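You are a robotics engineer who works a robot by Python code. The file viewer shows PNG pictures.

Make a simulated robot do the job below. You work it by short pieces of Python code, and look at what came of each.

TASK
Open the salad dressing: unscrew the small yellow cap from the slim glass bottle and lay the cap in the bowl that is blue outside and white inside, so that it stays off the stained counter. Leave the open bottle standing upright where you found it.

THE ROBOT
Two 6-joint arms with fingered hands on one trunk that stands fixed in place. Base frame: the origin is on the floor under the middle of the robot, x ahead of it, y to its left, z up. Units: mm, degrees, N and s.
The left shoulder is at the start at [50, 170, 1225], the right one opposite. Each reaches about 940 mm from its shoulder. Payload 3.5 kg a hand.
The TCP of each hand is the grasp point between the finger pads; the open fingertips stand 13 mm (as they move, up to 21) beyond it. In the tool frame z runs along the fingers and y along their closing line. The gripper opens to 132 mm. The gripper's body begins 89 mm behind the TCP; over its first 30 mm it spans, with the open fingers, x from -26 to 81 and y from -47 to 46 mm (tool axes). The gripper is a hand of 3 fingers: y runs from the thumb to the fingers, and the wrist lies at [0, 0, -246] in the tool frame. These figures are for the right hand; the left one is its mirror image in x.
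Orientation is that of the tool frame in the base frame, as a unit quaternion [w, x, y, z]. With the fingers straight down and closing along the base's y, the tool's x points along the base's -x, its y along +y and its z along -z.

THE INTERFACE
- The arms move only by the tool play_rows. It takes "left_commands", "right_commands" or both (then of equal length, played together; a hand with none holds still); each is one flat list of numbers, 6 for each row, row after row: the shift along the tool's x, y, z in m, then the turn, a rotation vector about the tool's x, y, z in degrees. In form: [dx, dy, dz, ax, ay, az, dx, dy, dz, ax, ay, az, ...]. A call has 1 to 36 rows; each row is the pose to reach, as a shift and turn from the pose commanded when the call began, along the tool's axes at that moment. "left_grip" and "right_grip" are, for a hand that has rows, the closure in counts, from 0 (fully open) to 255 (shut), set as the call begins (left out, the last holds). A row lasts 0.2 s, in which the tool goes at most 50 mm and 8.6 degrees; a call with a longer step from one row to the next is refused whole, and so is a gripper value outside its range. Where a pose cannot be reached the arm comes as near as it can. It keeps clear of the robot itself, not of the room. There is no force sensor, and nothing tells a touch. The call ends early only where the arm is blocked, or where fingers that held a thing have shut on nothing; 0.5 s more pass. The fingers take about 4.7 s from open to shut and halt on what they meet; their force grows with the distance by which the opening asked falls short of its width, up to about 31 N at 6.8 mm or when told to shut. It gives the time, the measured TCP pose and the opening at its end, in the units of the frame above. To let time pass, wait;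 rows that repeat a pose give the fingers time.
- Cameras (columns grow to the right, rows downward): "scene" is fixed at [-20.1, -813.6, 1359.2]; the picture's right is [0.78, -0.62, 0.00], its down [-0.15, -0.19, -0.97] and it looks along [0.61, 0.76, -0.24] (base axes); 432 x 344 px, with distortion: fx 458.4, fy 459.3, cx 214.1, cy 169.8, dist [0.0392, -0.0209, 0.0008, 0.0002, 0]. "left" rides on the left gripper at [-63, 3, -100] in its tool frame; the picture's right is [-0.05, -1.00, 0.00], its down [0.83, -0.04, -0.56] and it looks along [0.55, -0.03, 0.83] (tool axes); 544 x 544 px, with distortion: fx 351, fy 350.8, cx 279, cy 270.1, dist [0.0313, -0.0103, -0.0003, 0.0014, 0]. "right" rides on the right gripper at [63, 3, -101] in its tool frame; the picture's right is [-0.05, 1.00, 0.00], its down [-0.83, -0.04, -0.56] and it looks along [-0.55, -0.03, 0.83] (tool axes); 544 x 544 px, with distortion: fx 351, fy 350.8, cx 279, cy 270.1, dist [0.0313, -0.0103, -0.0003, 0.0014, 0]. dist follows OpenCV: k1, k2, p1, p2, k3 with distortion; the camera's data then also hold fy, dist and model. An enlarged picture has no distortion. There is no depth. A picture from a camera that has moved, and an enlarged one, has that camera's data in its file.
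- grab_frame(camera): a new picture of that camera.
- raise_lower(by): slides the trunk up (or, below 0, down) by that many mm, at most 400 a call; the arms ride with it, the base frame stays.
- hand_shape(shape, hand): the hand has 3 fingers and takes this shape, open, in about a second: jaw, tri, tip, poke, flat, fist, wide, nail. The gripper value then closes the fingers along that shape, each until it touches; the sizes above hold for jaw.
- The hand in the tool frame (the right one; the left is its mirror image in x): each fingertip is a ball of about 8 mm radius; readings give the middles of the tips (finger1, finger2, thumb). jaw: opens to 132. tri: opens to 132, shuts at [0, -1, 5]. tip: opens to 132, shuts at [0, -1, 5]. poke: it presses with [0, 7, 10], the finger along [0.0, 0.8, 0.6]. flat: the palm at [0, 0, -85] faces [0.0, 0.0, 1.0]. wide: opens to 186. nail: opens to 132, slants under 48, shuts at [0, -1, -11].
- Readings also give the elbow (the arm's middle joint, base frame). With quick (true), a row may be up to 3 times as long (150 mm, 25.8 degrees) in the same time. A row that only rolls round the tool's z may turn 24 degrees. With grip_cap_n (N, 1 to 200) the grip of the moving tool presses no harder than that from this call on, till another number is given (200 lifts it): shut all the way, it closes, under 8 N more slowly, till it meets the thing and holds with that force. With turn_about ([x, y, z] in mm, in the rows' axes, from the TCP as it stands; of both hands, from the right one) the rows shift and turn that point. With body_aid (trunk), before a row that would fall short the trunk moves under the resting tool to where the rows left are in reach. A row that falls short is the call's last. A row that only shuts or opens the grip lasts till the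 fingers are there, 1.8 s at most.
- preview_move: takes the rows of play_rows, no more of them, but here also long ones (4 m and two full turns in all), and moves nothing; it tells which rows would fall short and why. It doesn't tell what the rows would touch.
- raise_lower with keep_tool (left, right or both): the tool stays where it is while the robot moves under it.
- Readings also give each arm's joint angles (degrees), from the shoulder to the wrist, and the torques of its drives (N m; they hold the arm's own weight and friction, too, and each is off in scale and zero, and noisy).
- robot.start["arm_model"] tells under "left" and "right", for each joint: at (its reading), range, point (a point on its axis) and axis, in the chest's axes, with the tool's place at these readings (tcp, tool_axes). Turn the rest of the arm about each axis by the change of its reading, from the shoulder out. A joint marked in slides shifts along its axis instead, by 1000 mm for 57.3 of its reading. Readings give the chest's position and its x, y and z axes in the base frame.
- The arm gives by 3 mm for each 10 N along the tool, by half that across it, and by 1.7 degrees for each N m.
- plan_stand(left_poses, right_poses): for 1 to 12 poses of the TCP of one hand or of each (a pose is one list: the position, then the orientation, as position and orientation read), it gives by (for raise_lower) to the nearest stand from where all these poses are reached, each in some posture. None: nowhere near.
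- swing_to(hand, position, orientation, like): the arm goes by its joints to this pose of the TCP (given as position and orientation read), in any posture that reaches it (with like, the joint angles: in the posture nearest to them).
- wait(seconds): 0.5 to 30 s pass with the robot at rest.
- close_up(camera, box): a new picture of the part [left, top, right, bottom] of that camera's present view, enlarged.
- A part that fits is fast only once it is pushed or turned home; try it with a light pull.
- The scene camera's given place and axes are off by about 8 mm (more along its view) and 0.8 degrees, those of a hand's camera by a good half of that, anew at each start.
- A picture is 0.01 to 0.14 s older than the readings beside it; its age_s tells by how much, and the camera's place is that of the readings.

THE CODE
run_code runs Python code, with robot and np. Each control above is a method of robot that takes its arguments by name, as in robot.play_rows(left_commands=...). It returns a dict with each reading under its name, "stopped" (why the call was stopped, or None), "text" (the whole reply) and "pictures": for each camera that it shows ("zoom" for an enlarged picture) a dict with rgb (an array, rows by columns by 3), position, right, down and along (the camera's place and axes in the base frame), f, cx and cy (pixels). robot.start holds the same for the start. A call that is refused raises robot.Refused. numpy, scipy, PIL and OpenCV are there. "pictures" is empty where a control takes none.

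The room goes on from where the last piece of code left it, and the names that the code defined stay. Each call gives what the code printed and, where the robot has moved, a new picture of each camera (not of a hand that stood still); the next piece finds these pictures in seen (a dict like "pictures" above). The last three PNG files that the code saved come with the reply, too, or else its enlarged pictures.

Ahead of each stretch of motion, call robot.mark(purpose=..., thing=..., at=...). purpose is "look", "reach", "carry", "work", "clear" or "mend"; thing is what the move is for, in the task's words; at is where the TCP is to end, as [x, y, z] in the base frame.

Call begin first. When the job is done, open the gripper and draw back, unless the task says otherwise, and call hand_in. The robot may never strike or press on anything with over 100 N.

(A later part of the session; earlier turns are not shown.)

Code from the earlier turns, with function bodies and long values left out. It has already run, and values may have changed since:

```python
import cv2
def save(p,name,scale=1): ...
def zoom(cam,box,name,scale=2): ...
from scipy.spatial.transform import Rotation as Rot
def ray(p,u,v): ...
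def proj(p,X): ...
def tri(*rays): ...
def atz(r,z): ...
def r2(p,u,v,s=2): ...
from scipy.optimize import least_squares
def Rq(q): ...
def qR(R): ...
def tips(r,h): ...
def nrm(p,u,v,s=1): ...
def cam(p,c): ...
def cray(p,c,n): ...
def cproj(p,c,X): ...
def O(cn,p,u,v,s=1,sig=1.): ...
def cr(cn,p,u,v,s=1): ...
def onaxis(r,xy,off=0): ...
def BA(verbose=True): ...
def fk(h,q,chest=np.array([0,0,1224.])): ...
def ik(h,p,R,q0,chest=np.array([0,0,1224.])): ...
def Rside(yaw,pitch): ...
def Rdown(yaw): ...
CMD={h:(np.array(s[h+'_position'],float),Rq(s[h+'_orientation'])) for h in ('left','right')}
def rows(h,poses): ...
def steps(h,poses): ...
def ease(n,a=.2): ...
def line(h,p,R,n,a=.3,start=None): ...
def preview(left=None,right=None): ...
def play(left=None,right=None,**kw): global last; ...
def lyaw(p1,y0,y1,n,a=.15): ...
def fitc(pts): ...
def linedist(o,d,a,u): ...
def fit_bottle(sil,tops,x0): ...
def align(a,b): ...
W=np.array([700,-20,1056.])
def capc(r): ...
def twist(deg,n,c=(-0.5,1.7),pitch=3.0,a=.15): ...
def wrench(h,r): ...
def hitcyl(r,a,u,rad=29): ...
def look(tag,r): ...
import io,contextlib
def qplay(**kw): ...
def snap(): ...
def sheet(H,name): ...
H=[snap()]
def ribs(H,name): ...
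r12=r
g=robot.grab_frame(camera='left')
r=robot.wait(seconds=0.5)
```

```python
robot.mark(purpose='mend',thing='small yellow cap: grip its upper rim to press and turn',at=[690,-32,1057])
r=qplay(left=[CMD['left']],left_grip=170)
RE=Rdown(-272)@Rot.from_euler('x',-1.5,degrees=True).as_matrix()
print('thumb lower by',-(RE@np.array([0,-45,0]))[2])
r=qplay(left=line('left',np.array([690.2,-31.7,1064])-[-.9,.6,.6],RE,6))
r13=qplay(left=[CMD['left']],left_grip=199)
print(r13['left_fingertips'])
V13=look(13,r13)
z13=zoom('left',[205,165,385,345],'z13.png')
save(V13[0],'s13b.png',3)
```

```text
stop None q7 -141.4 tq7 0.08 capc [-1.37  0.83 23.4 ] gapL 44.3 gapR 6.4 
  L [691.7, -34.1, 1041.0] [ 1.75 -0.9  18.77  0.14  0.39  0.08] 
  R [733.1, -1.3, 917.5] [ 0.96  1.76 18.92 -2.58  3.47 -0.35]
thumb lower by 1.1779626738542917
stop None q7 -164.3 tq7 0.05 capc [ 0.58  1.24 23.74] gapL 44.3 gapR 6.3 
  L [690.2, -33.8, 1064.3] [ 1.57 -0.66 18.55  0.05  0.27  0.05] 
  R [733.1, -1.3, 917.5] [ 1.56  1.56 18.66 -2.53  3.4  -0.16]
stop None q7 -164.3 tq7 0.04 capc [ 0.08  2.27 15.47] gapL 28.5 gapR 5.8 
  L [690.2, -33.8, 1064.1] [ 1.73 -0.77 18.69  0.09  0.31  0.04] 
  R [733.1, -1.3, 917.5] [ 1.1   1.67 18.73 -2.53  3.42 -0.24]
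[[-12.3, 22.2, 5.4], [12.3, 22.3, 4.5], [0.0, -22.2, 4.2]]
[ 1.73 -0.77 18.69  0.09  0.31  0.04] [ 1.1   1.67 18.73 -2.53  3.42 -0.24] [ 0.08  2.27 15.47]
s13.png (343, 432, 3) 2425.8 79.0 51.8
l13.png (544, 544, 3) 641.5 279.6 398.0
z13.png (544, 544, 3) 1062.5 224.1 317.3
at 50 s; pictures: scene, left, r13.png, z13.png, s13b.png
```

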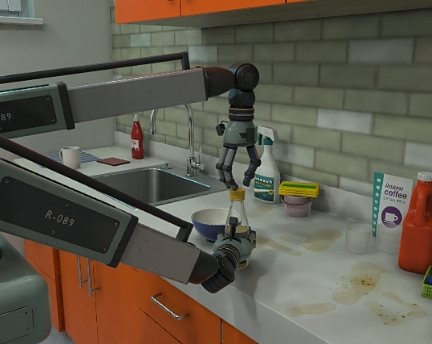

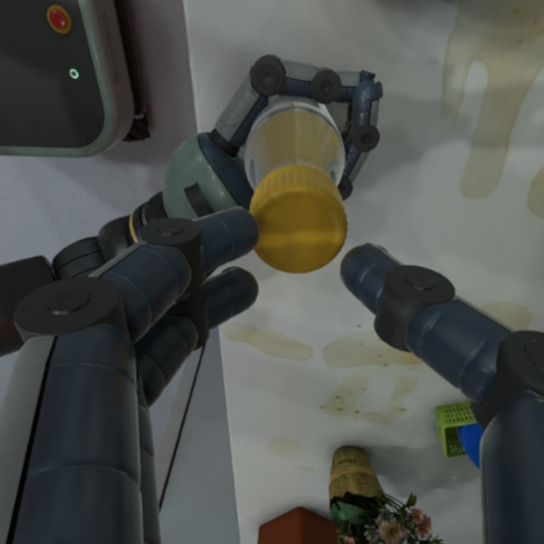

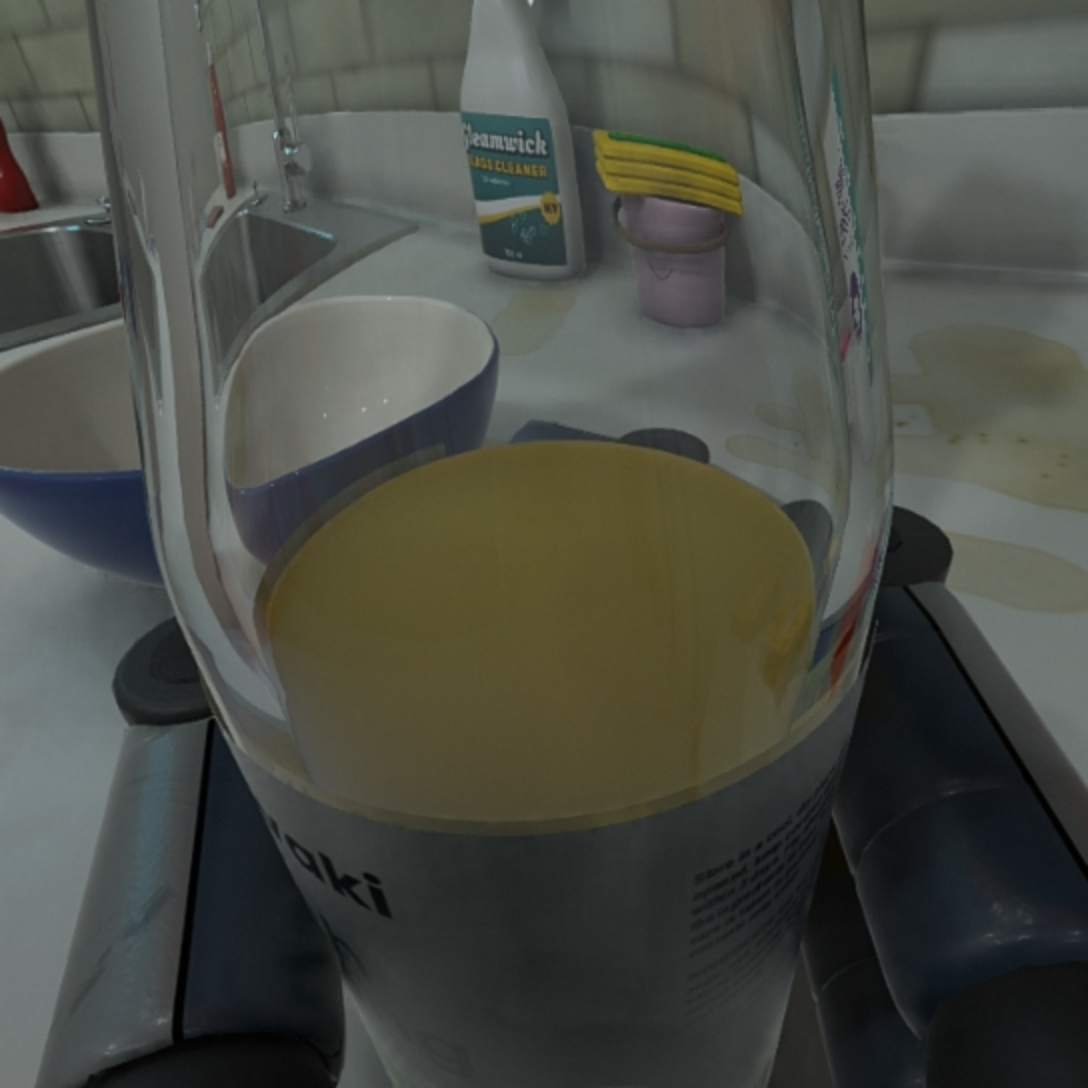

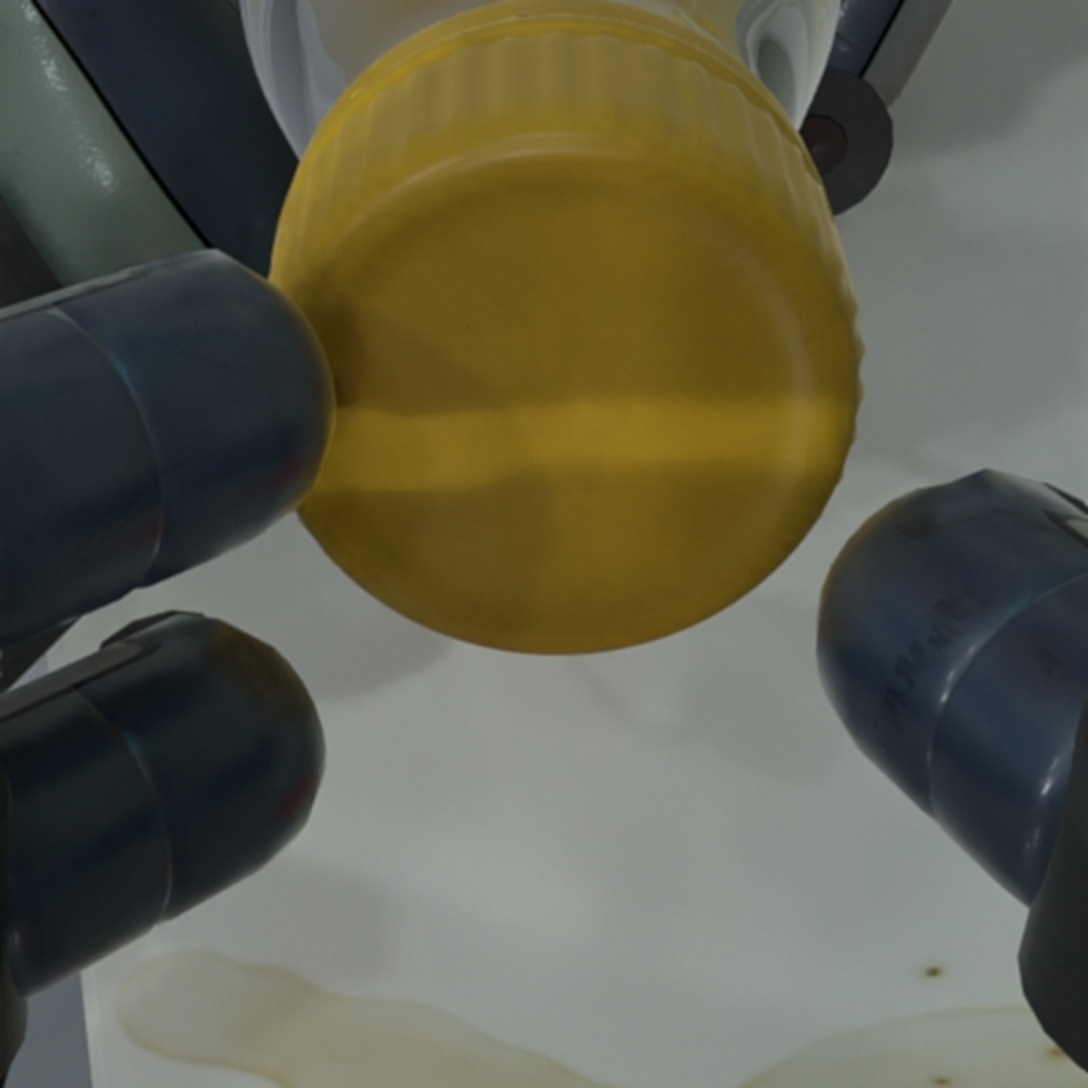

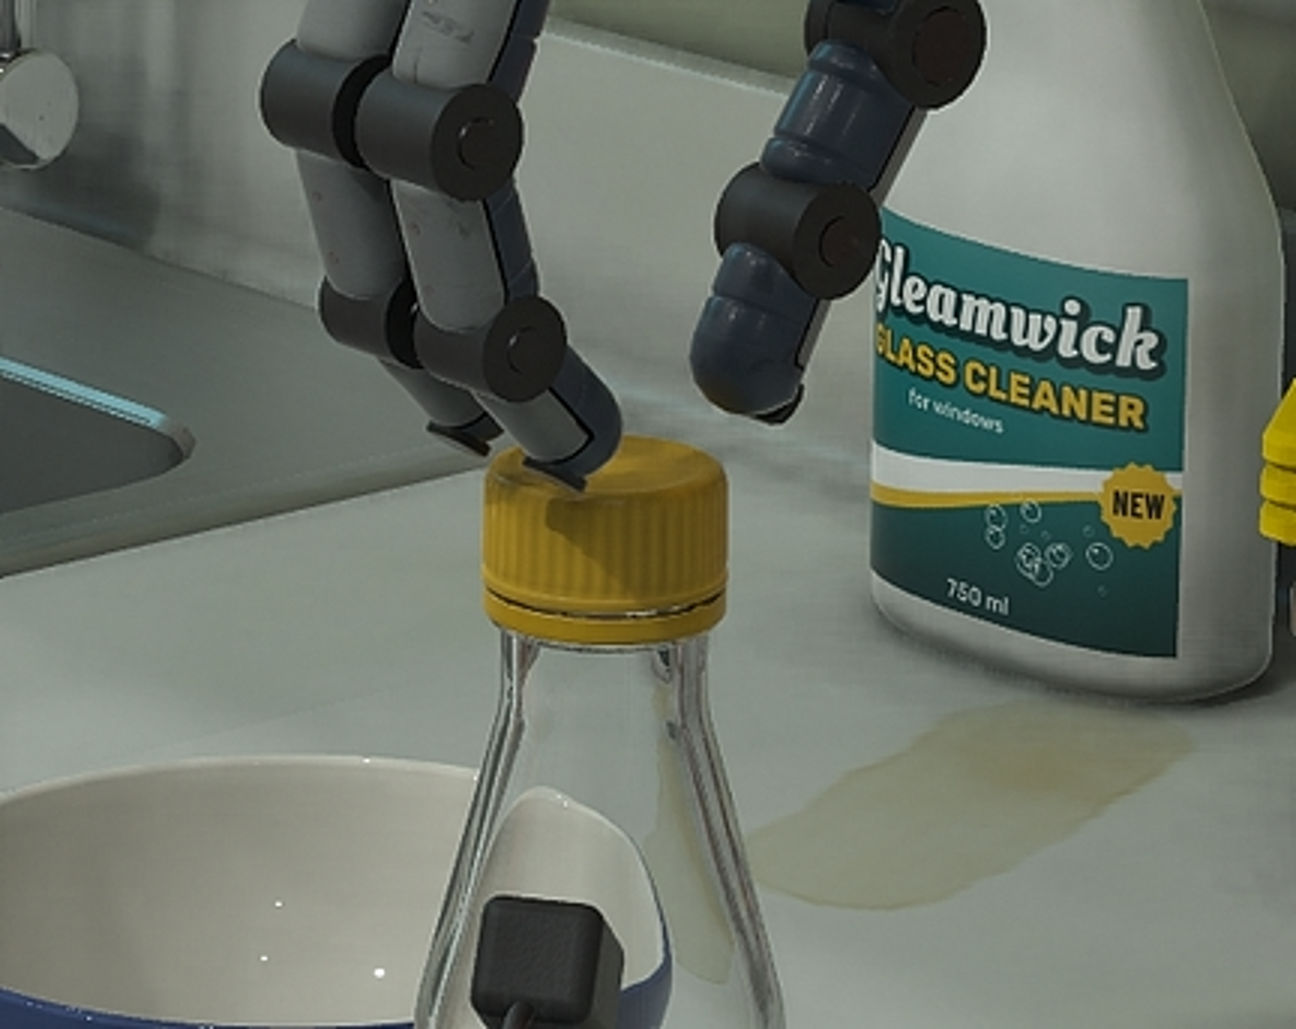

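```python
a,b,c=V13
sil=[cr('right',c,u,v,2) for u,v in [(232,745),(338,960),(866,675),(800,930)]]
T,U=fit_bottle(sil,[cr('scene',a,606,464,3),cr('left',z13,565,397,2)],W)
pts=np.array([atz(cr('left',z13,u,v,2),1046.6-2.5) for u,v in [(298,513),(350,580),(450,637),(565,654),(690,629),(790,558),(845,465),(861,380)]])
cc=fitc(pts);print(cc)
print('i now',hitcyl(cr('right',c,381,898,2),T,U))
Rm=Rq(r13['left_orientation']);pm=np.array(r13['left_position'])
def ballfit(pic,uvs,rad,z,r):
    Rm=Rq(r['left_orientation']);pm=np.array(r['left_position'])
    rays=[cr('left',pic,u,v,2) for u,v in uvs]
    o,d=rays[1];x0=Rm.T@(o+d*120-pm);x0[1]+=np.sign(x0[1])*8
    so=least_squares(lambda x:[np.linalg.norm(np.cross(pm+Rm@np.array([x[0],x[1],z])-o,d))-rad for o,d in rays],x0[:2]);return np.array([*so.x,z]),np.abs(so.fun).max()
bs=[ballfit(z13,[(270,279),(335,405),(300,503),(318,335)],7.7,5,r13),ballfit(z13,[(265,644),(325,755),(295,835),(310,695)],7.7,5,r13),ballfit(z13,[(890,503),(817,640),(850,742),(835,565)],8.85,4,r13)]
print(bs);cf=capc({'left_fingertips':[b_[0] for b_ in bs]});print(cf)
print('finger circle centre',pm+Rm@np.array([cf[0],cf[1],5]),'tool z',Rm[:,2],CMD['left'][0])
print([pm+Rm@b_[0] for b_ in bs])
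Rr=Rq(r13['right_orientation']);print(Rr.T@(T-r13['right_position']),Rr.T@U)
```

```text
top [ 689.36  -26.69 1046.08] lean deg [-1.06 -0.42] r 31.465298280460075 res 0.7138320820111232
(array([689.03, -28.28,  17.89]), np.float64(0.09695781507705448))
i now (np.float64(186.44543791208656), np.float64(-118.29906933793238))
[(array([-12.59,  21.75,   5.  ]), np.float64(0.06931087764184429)), (array([10.34, 21.97,  5.  ]), np.float64(0.055881821704668155)), (array([ -0.65, -21.89,   4.  ]), np.float64(0.13473509657629812))]
[-0.94  2.02 14.91]
finger circle centre [ 688.11  -32.77 1059.14] tool z [-0.02  0.   -1.  ] [ 691.1  -32.3 1063.4]
[array([ 668.79,  -20.46, 1059.56]), array([ 667.8 ,  -43.37, 1059.51]), array([ 712.01,  -33.88, 1059.67])]
[128.4   -5.86 -50.69] [ 1.   -0.02 -0.02]
at 50 s; pictures: none, as the robot has not moved
```

```python
zs15=zoom('scene',[200,180,290,275],'zs15.png',3)
zl16=zoom('left',[225,85,375,215],'zl16.png')
```

```text
zs15.png (343, 432, 3) 1661.8 103.9 -36.8
zl16.png (544, 544, 3) 1276.7 196.1 705.7
at 50 s; pictures: zs15.png, zl16.png
```

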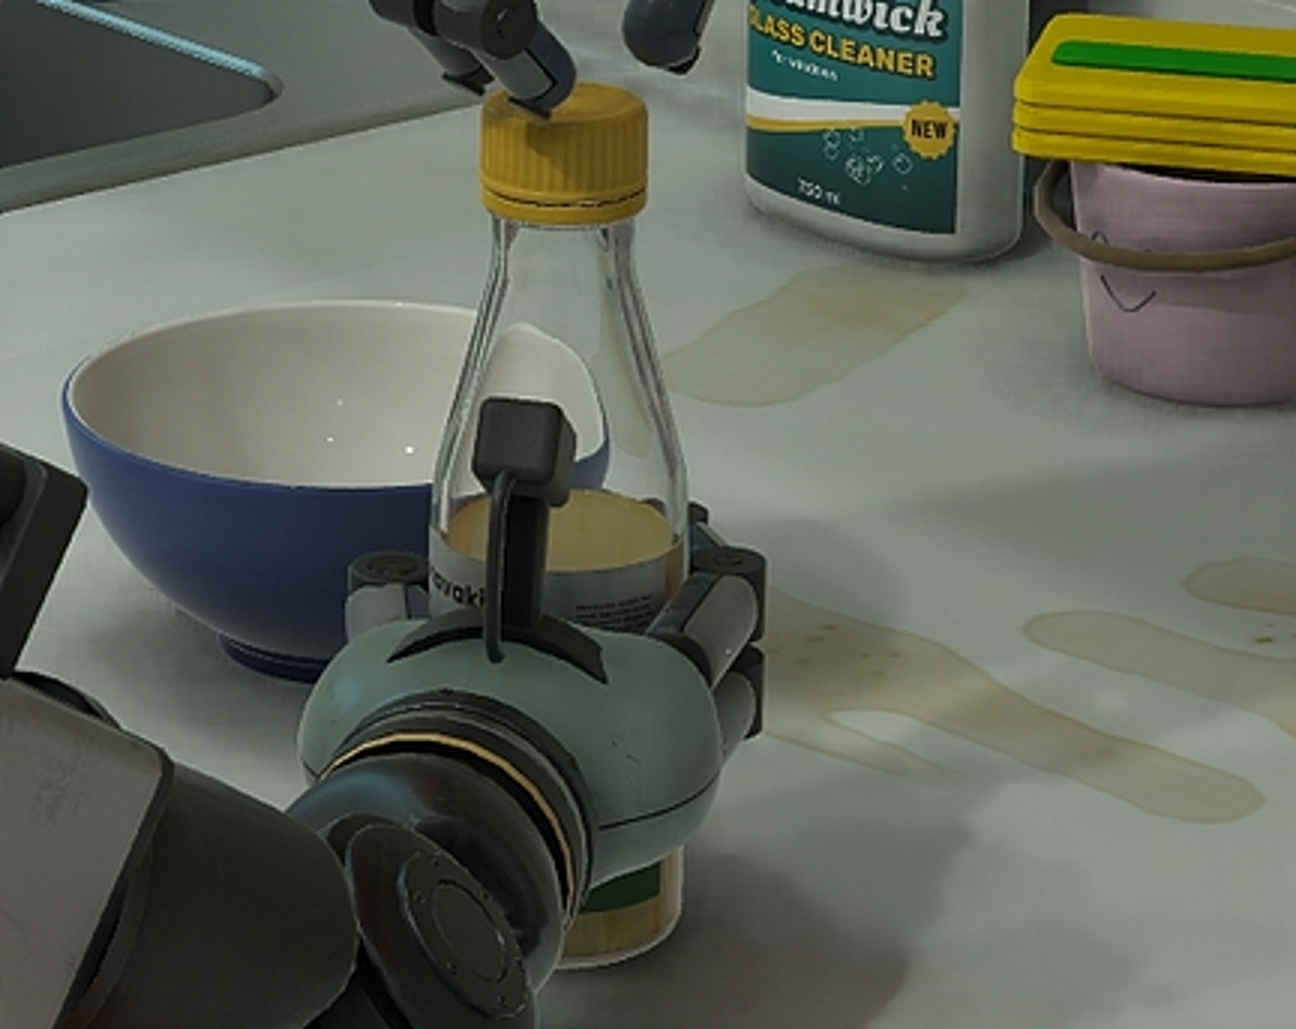

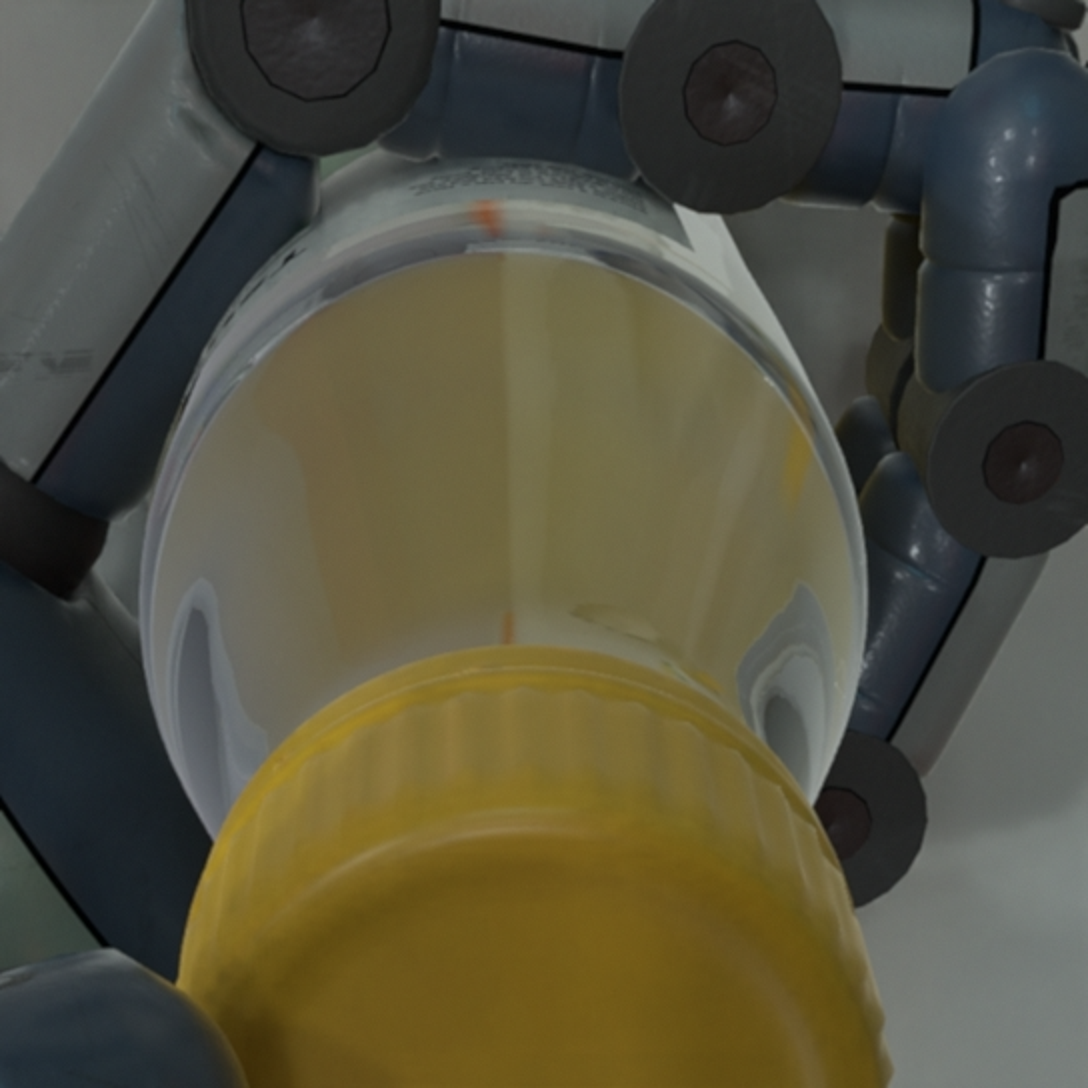

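```python
sil=[cr('right',c,u,v,2) for u,v in [(232,745),(338,960),(866,675),(800,930)]]+[cr('scene',zs15,u,v,3) for u,v in [(429,535),(690,540),(682,895)]]+[cr('left',zl16,u,v,2) for u,v in [(725,220),(800,362),(187,400)]]
T,U=fit_bottle(sil,[cr('scene',a,606,464,3),cr('left',z13,565,400,2)],W)
print('i now',hitcyl(cr('right',c,381,898,2),T,U))
if np.degrees(np.arccos(U[2]))<1.0:
    p0,R0=CMD['left']
    Ll=[(p0+[.9,4.8,-1],R0),(p0+[1.,5.0,-4],R0),(p0+[1.,4.9,-7],R0),(p0+[1.2,4.9,-9.5],R0),(p0+[1.4,4.9,-11],R0)]
    r14=qplay(left=Ll);print(r14['left_fingertips'],r14['left_joint torques'],CMD['left'][0])
    H=[snap()];sheet(H,'h.png');save(H[-1][0],'a.png',2);save(H[-1][2],'c.png',3)
```

```text
top [ 689.09  -27.39 1046.08] lean deg [0.21 0.32] r 29.26480233236614 res 2.1859194100979336
i now (np.float64(192.28585542843794), np.float64(-110.38565014324001))
stop None q7 -164.8 tq7 0.06 capc [ 0.09  1.13 16.44] gapL 29.3 gapR 5.8 
  L [690.7, -27.1, 1056.3] [ 1.53 -0.69 15.69  0.05  0.16  0.06] 
  R [733.1, -1.3, 917.6] [ 0.42  1.43 18.66 -2.43  3.26 -0.23]
[[-12.3, 22.2, 5.4], [12.3, 22.3, 4.5], [-0.5, -24.3, 4.0]] [-0.08, 10.63, 0.64, 3.43, 0.06, 0.16, 0.06] [ 692.5  -27.4 1052.4]
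at 51 s; pictures: scene, left, h.png, a.png, c.png
```

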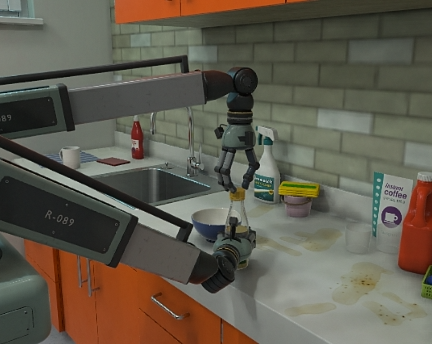

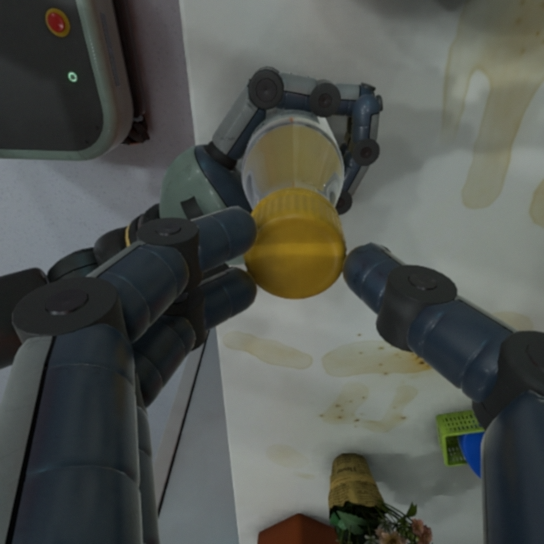

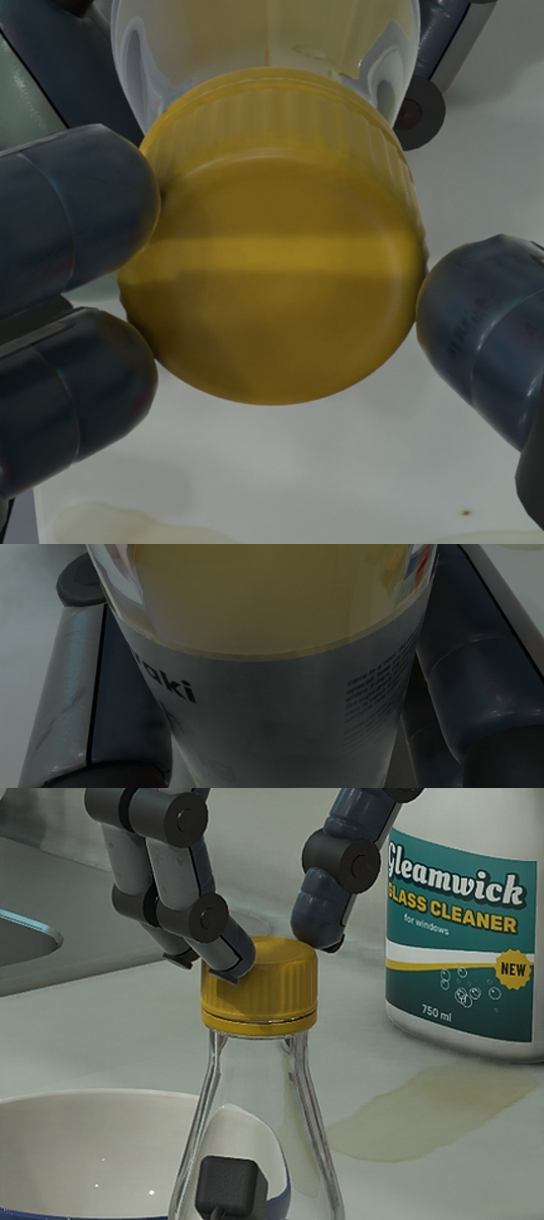

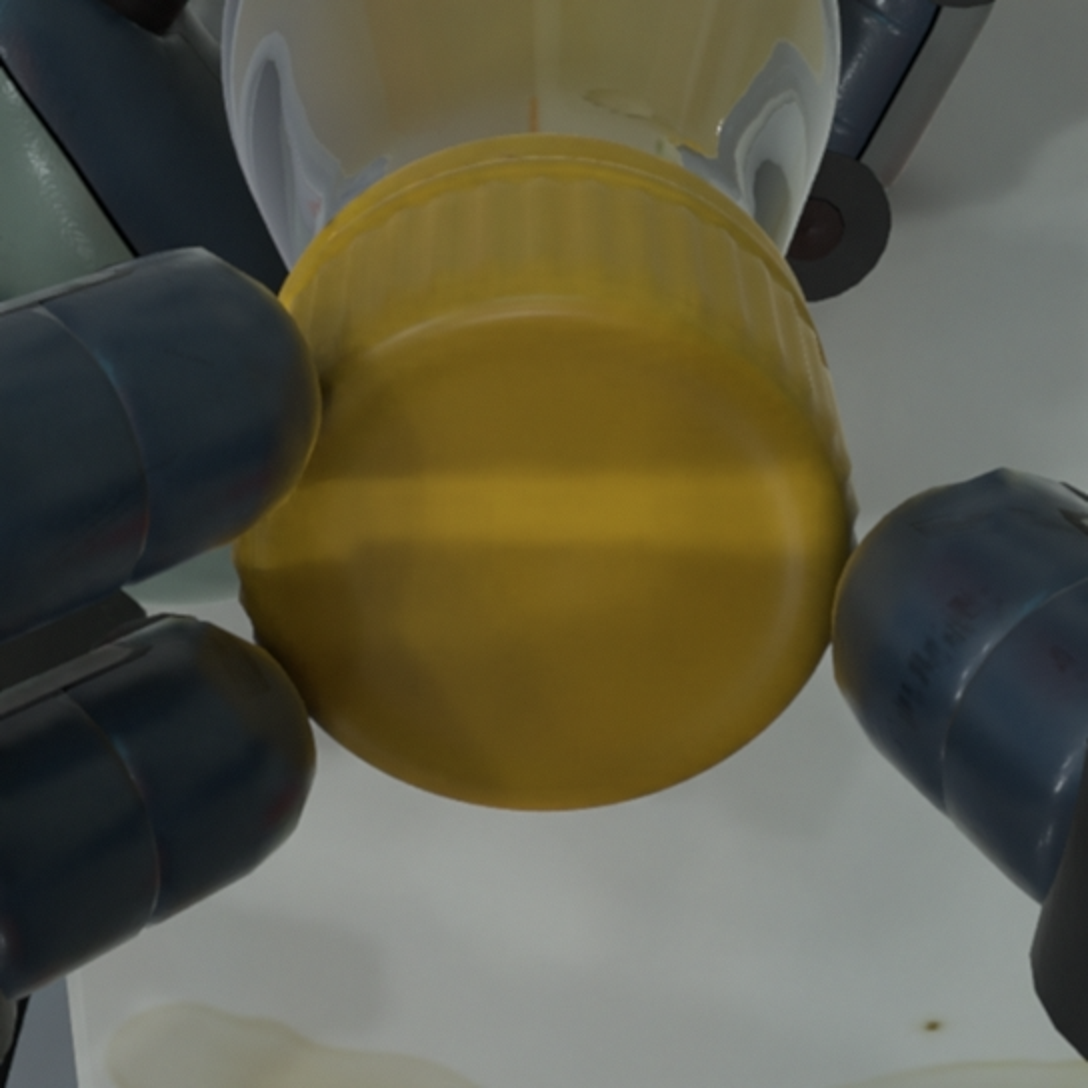

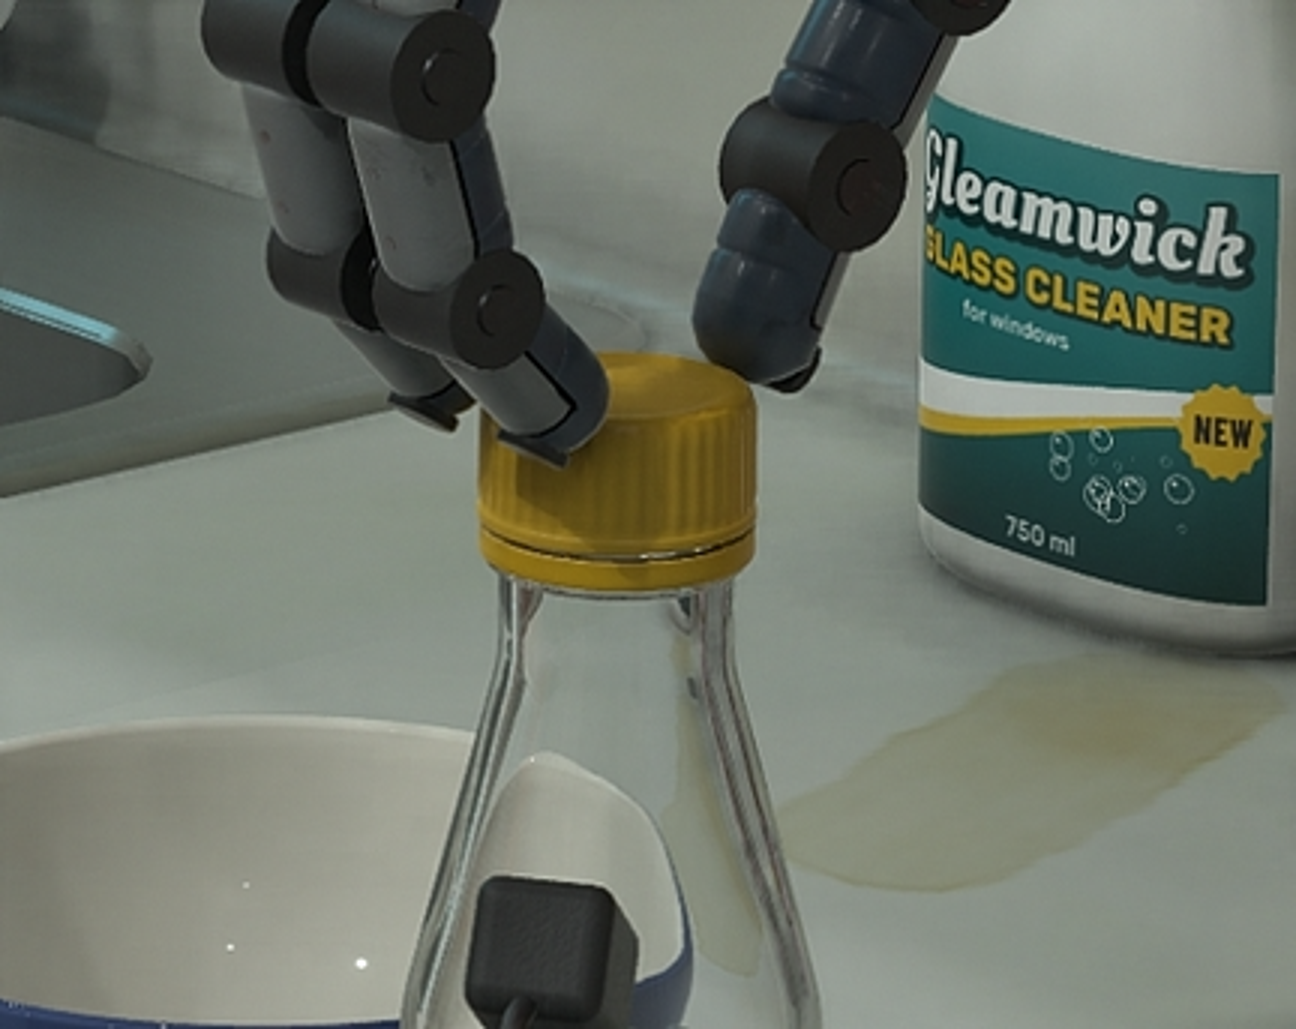

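```python
p0,R0=CMD['left']
robot.mark(purpose='work',thing='press on and unscrew the small yellow cap',at=[690,-27,1054])
r15=qplay(left=[(p0+[.1,0,-2.5],R0),(p0+[.3,0,-4],R0),(p0+[.4,0,-5],R0)],left_grip=255,grip_cap_n=14)
print(r15['left_fingertips'],r15['left_joint torques'],CMD['left'][0],r15['chest position'],r15['left_joint angles'])
H.append(snap());sheet(H[-3:],'h.png');save(H[-1][0],'a.png',2);save(H[-1][2],'c.png',3)
```

```text
stop None q7 -164.8 tq7 0.06 capc [ 1.1   1.88 15.49] gapL 28.4 gapR 5.8 
  L [691.0, -27.8, 1054.8] [ 2.7   0.21  8.41 -0.1   0.24  0.06] 
  R [733.1, -1.3, 917.6] [-0.56  2.15 19.72 -2.59  3.46 -0.47]
[[-12.1, 21.3, 5.2], [12.7, 22.3, 3.8], [0.5, -22.6, 4.3]] [0.73, 5.87, 0.68, 3.44, -0.08, 0.38, 0.06] [ 692.9  -27.4 1047.4] [-0.9, -0.8, 1224.4] [-17.0, 96.4, 0.0, 14.9, 0.2, -97.6, -164.8]
at 52 s; pictures: scene, right, h.png, a.png, c.png
```

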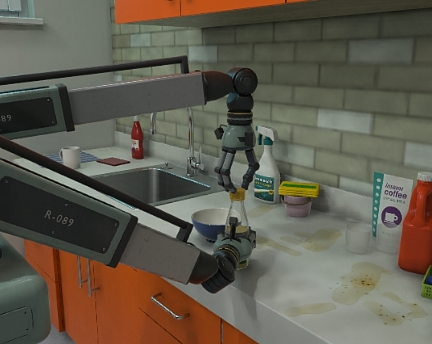

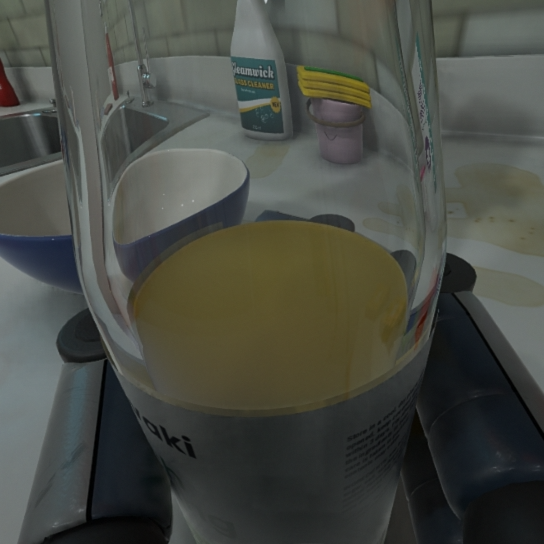

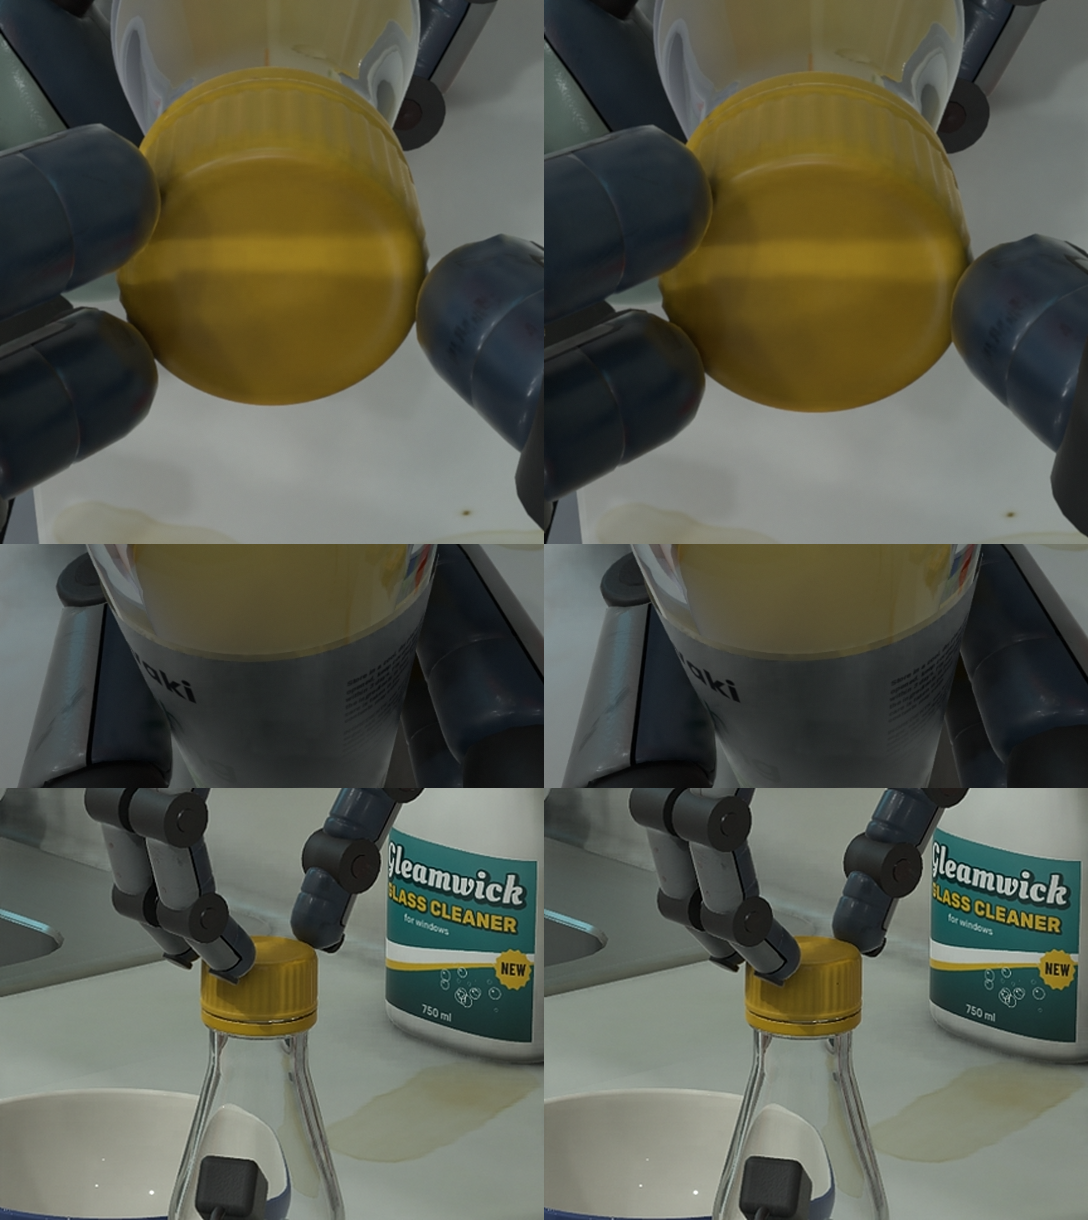

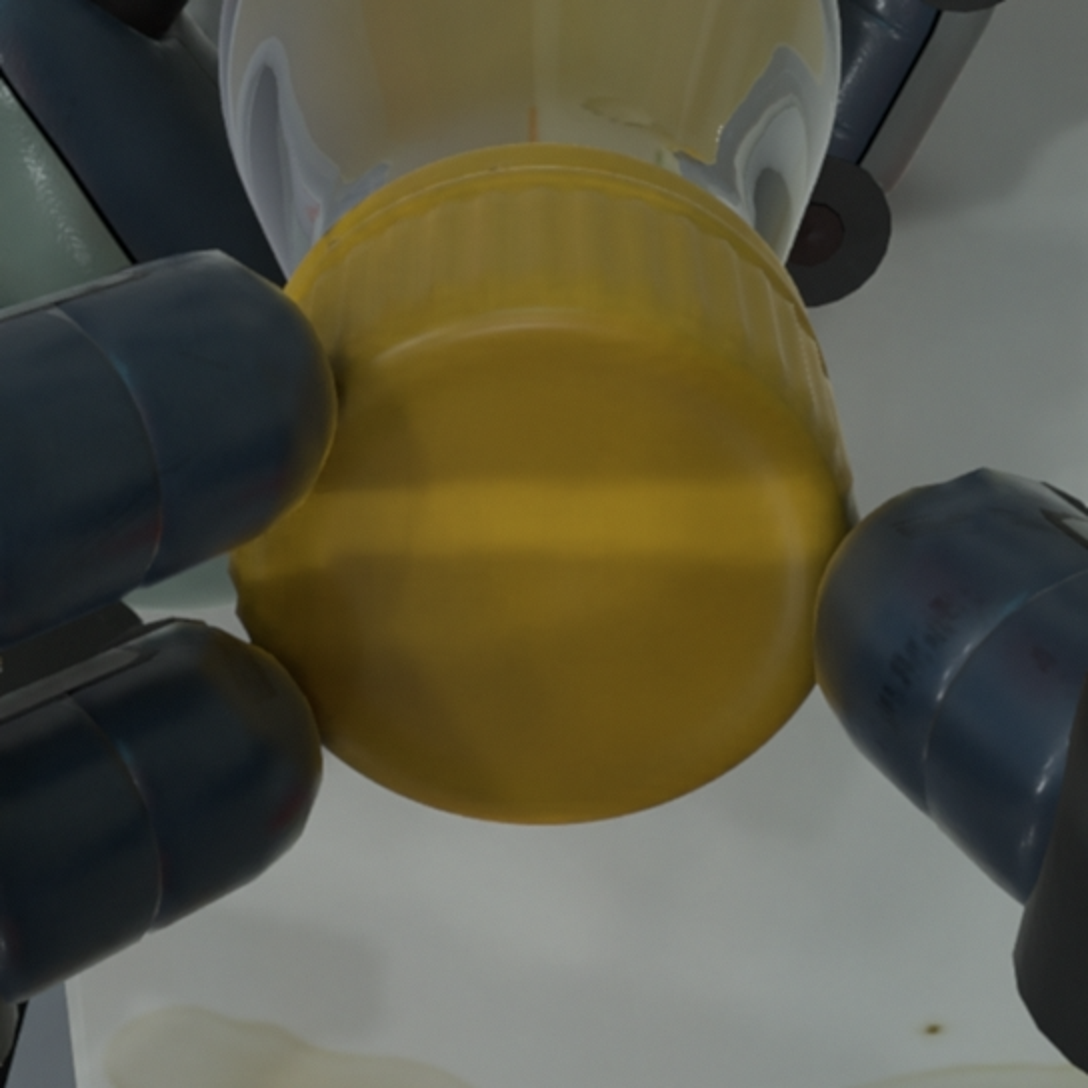

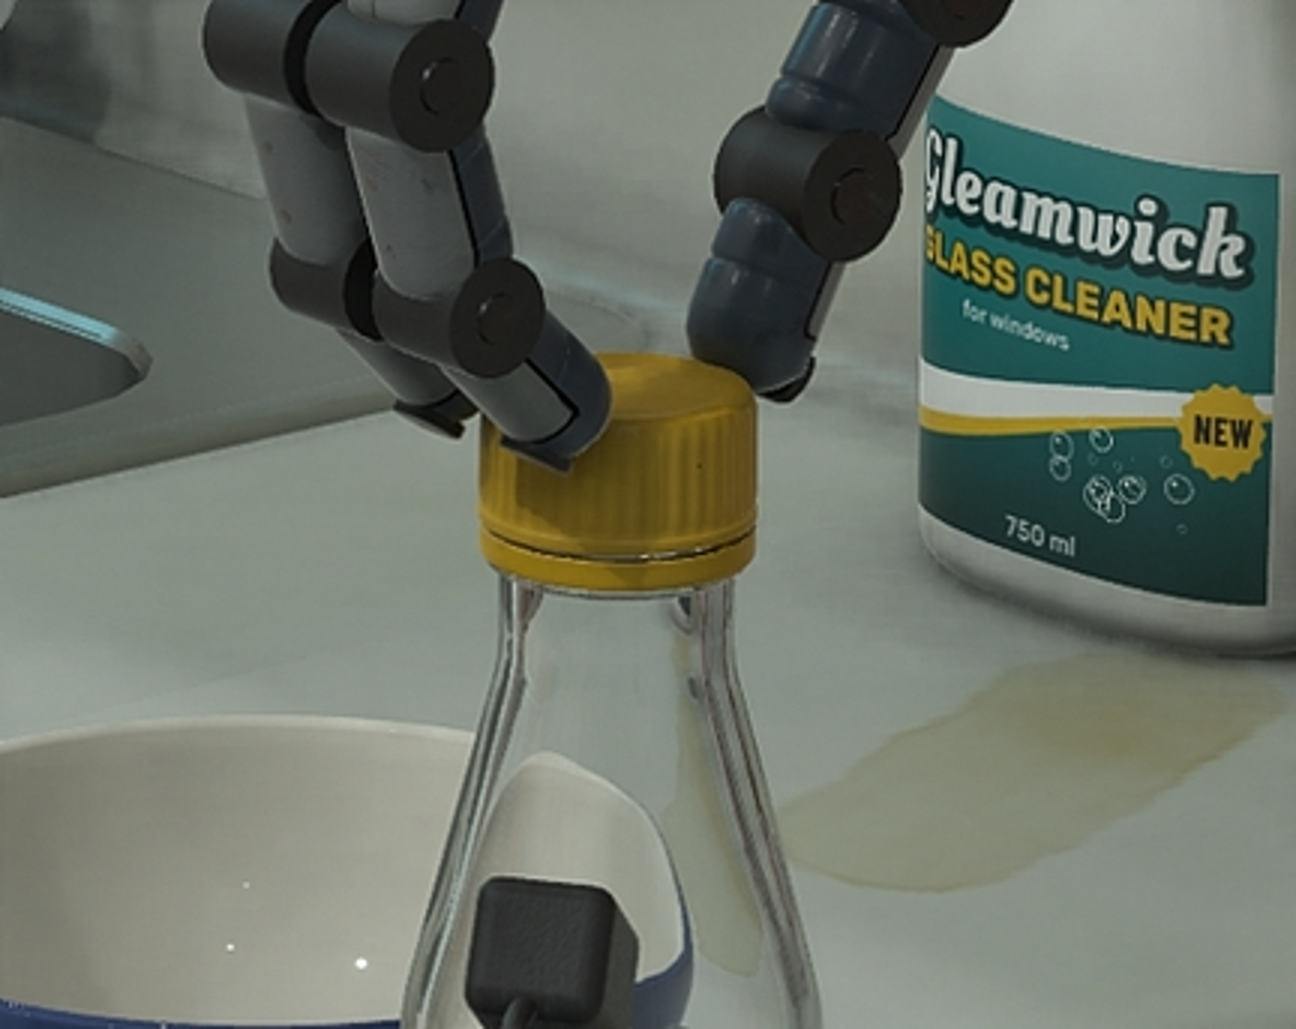

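```python
p0,R0=CMD['left']
r16=qplay(left=[(p0+[0,0,-3],R0),(p0+[0,0,-7],R0),(p0+[0,0,-10],R0)],left_grip=255,grip_cap_n=200)
print(r16['left_fingertips'],r16['left_joint torques'],CMD['left'][0],r16['chest position'],r16['chest axes'],r16['left_joint angles'])
H.append(snap());sheet(H[-3:],'h.png');save(H[-1][0],'a.png',2);save(H[-1][2],'c.png',3)
```

```text
stop None q7 -164.9 tq7 0.07 capc [ 1.36  2.34 16.27] gapL 31.5 gapR 5.9 
  L [690.6, -27.9, 1042.8] [ 3.82 -1.31 11.47  0.15  0.49  0.07] 
  R [733.3, -1.3, 917.6] [-1.31  1.8  19.46 -2.53  3.36 -0.43]
[[-12.3, 22.4, 5.5], [12.3, 24.0, 4.2], [0.1, -22.9, 3.0]] [-0.02, 7.93, 0.35, 5.12, 0.04, 0.43, 0.07] [ 692.9  -27.4 1037.4] [-0.8, -0.8, 1224.2] [[1.0, 0.0, 0.0007], [0.0, 1.0, 0.0002], [-0.0007, -0.0002, 1.0]] [-17.0, 95.5, 0.0, 14.9, 0.2, -96.6, -164.9]
at 53 s; pictures: scene, left, h.png, a.png, c.png
```

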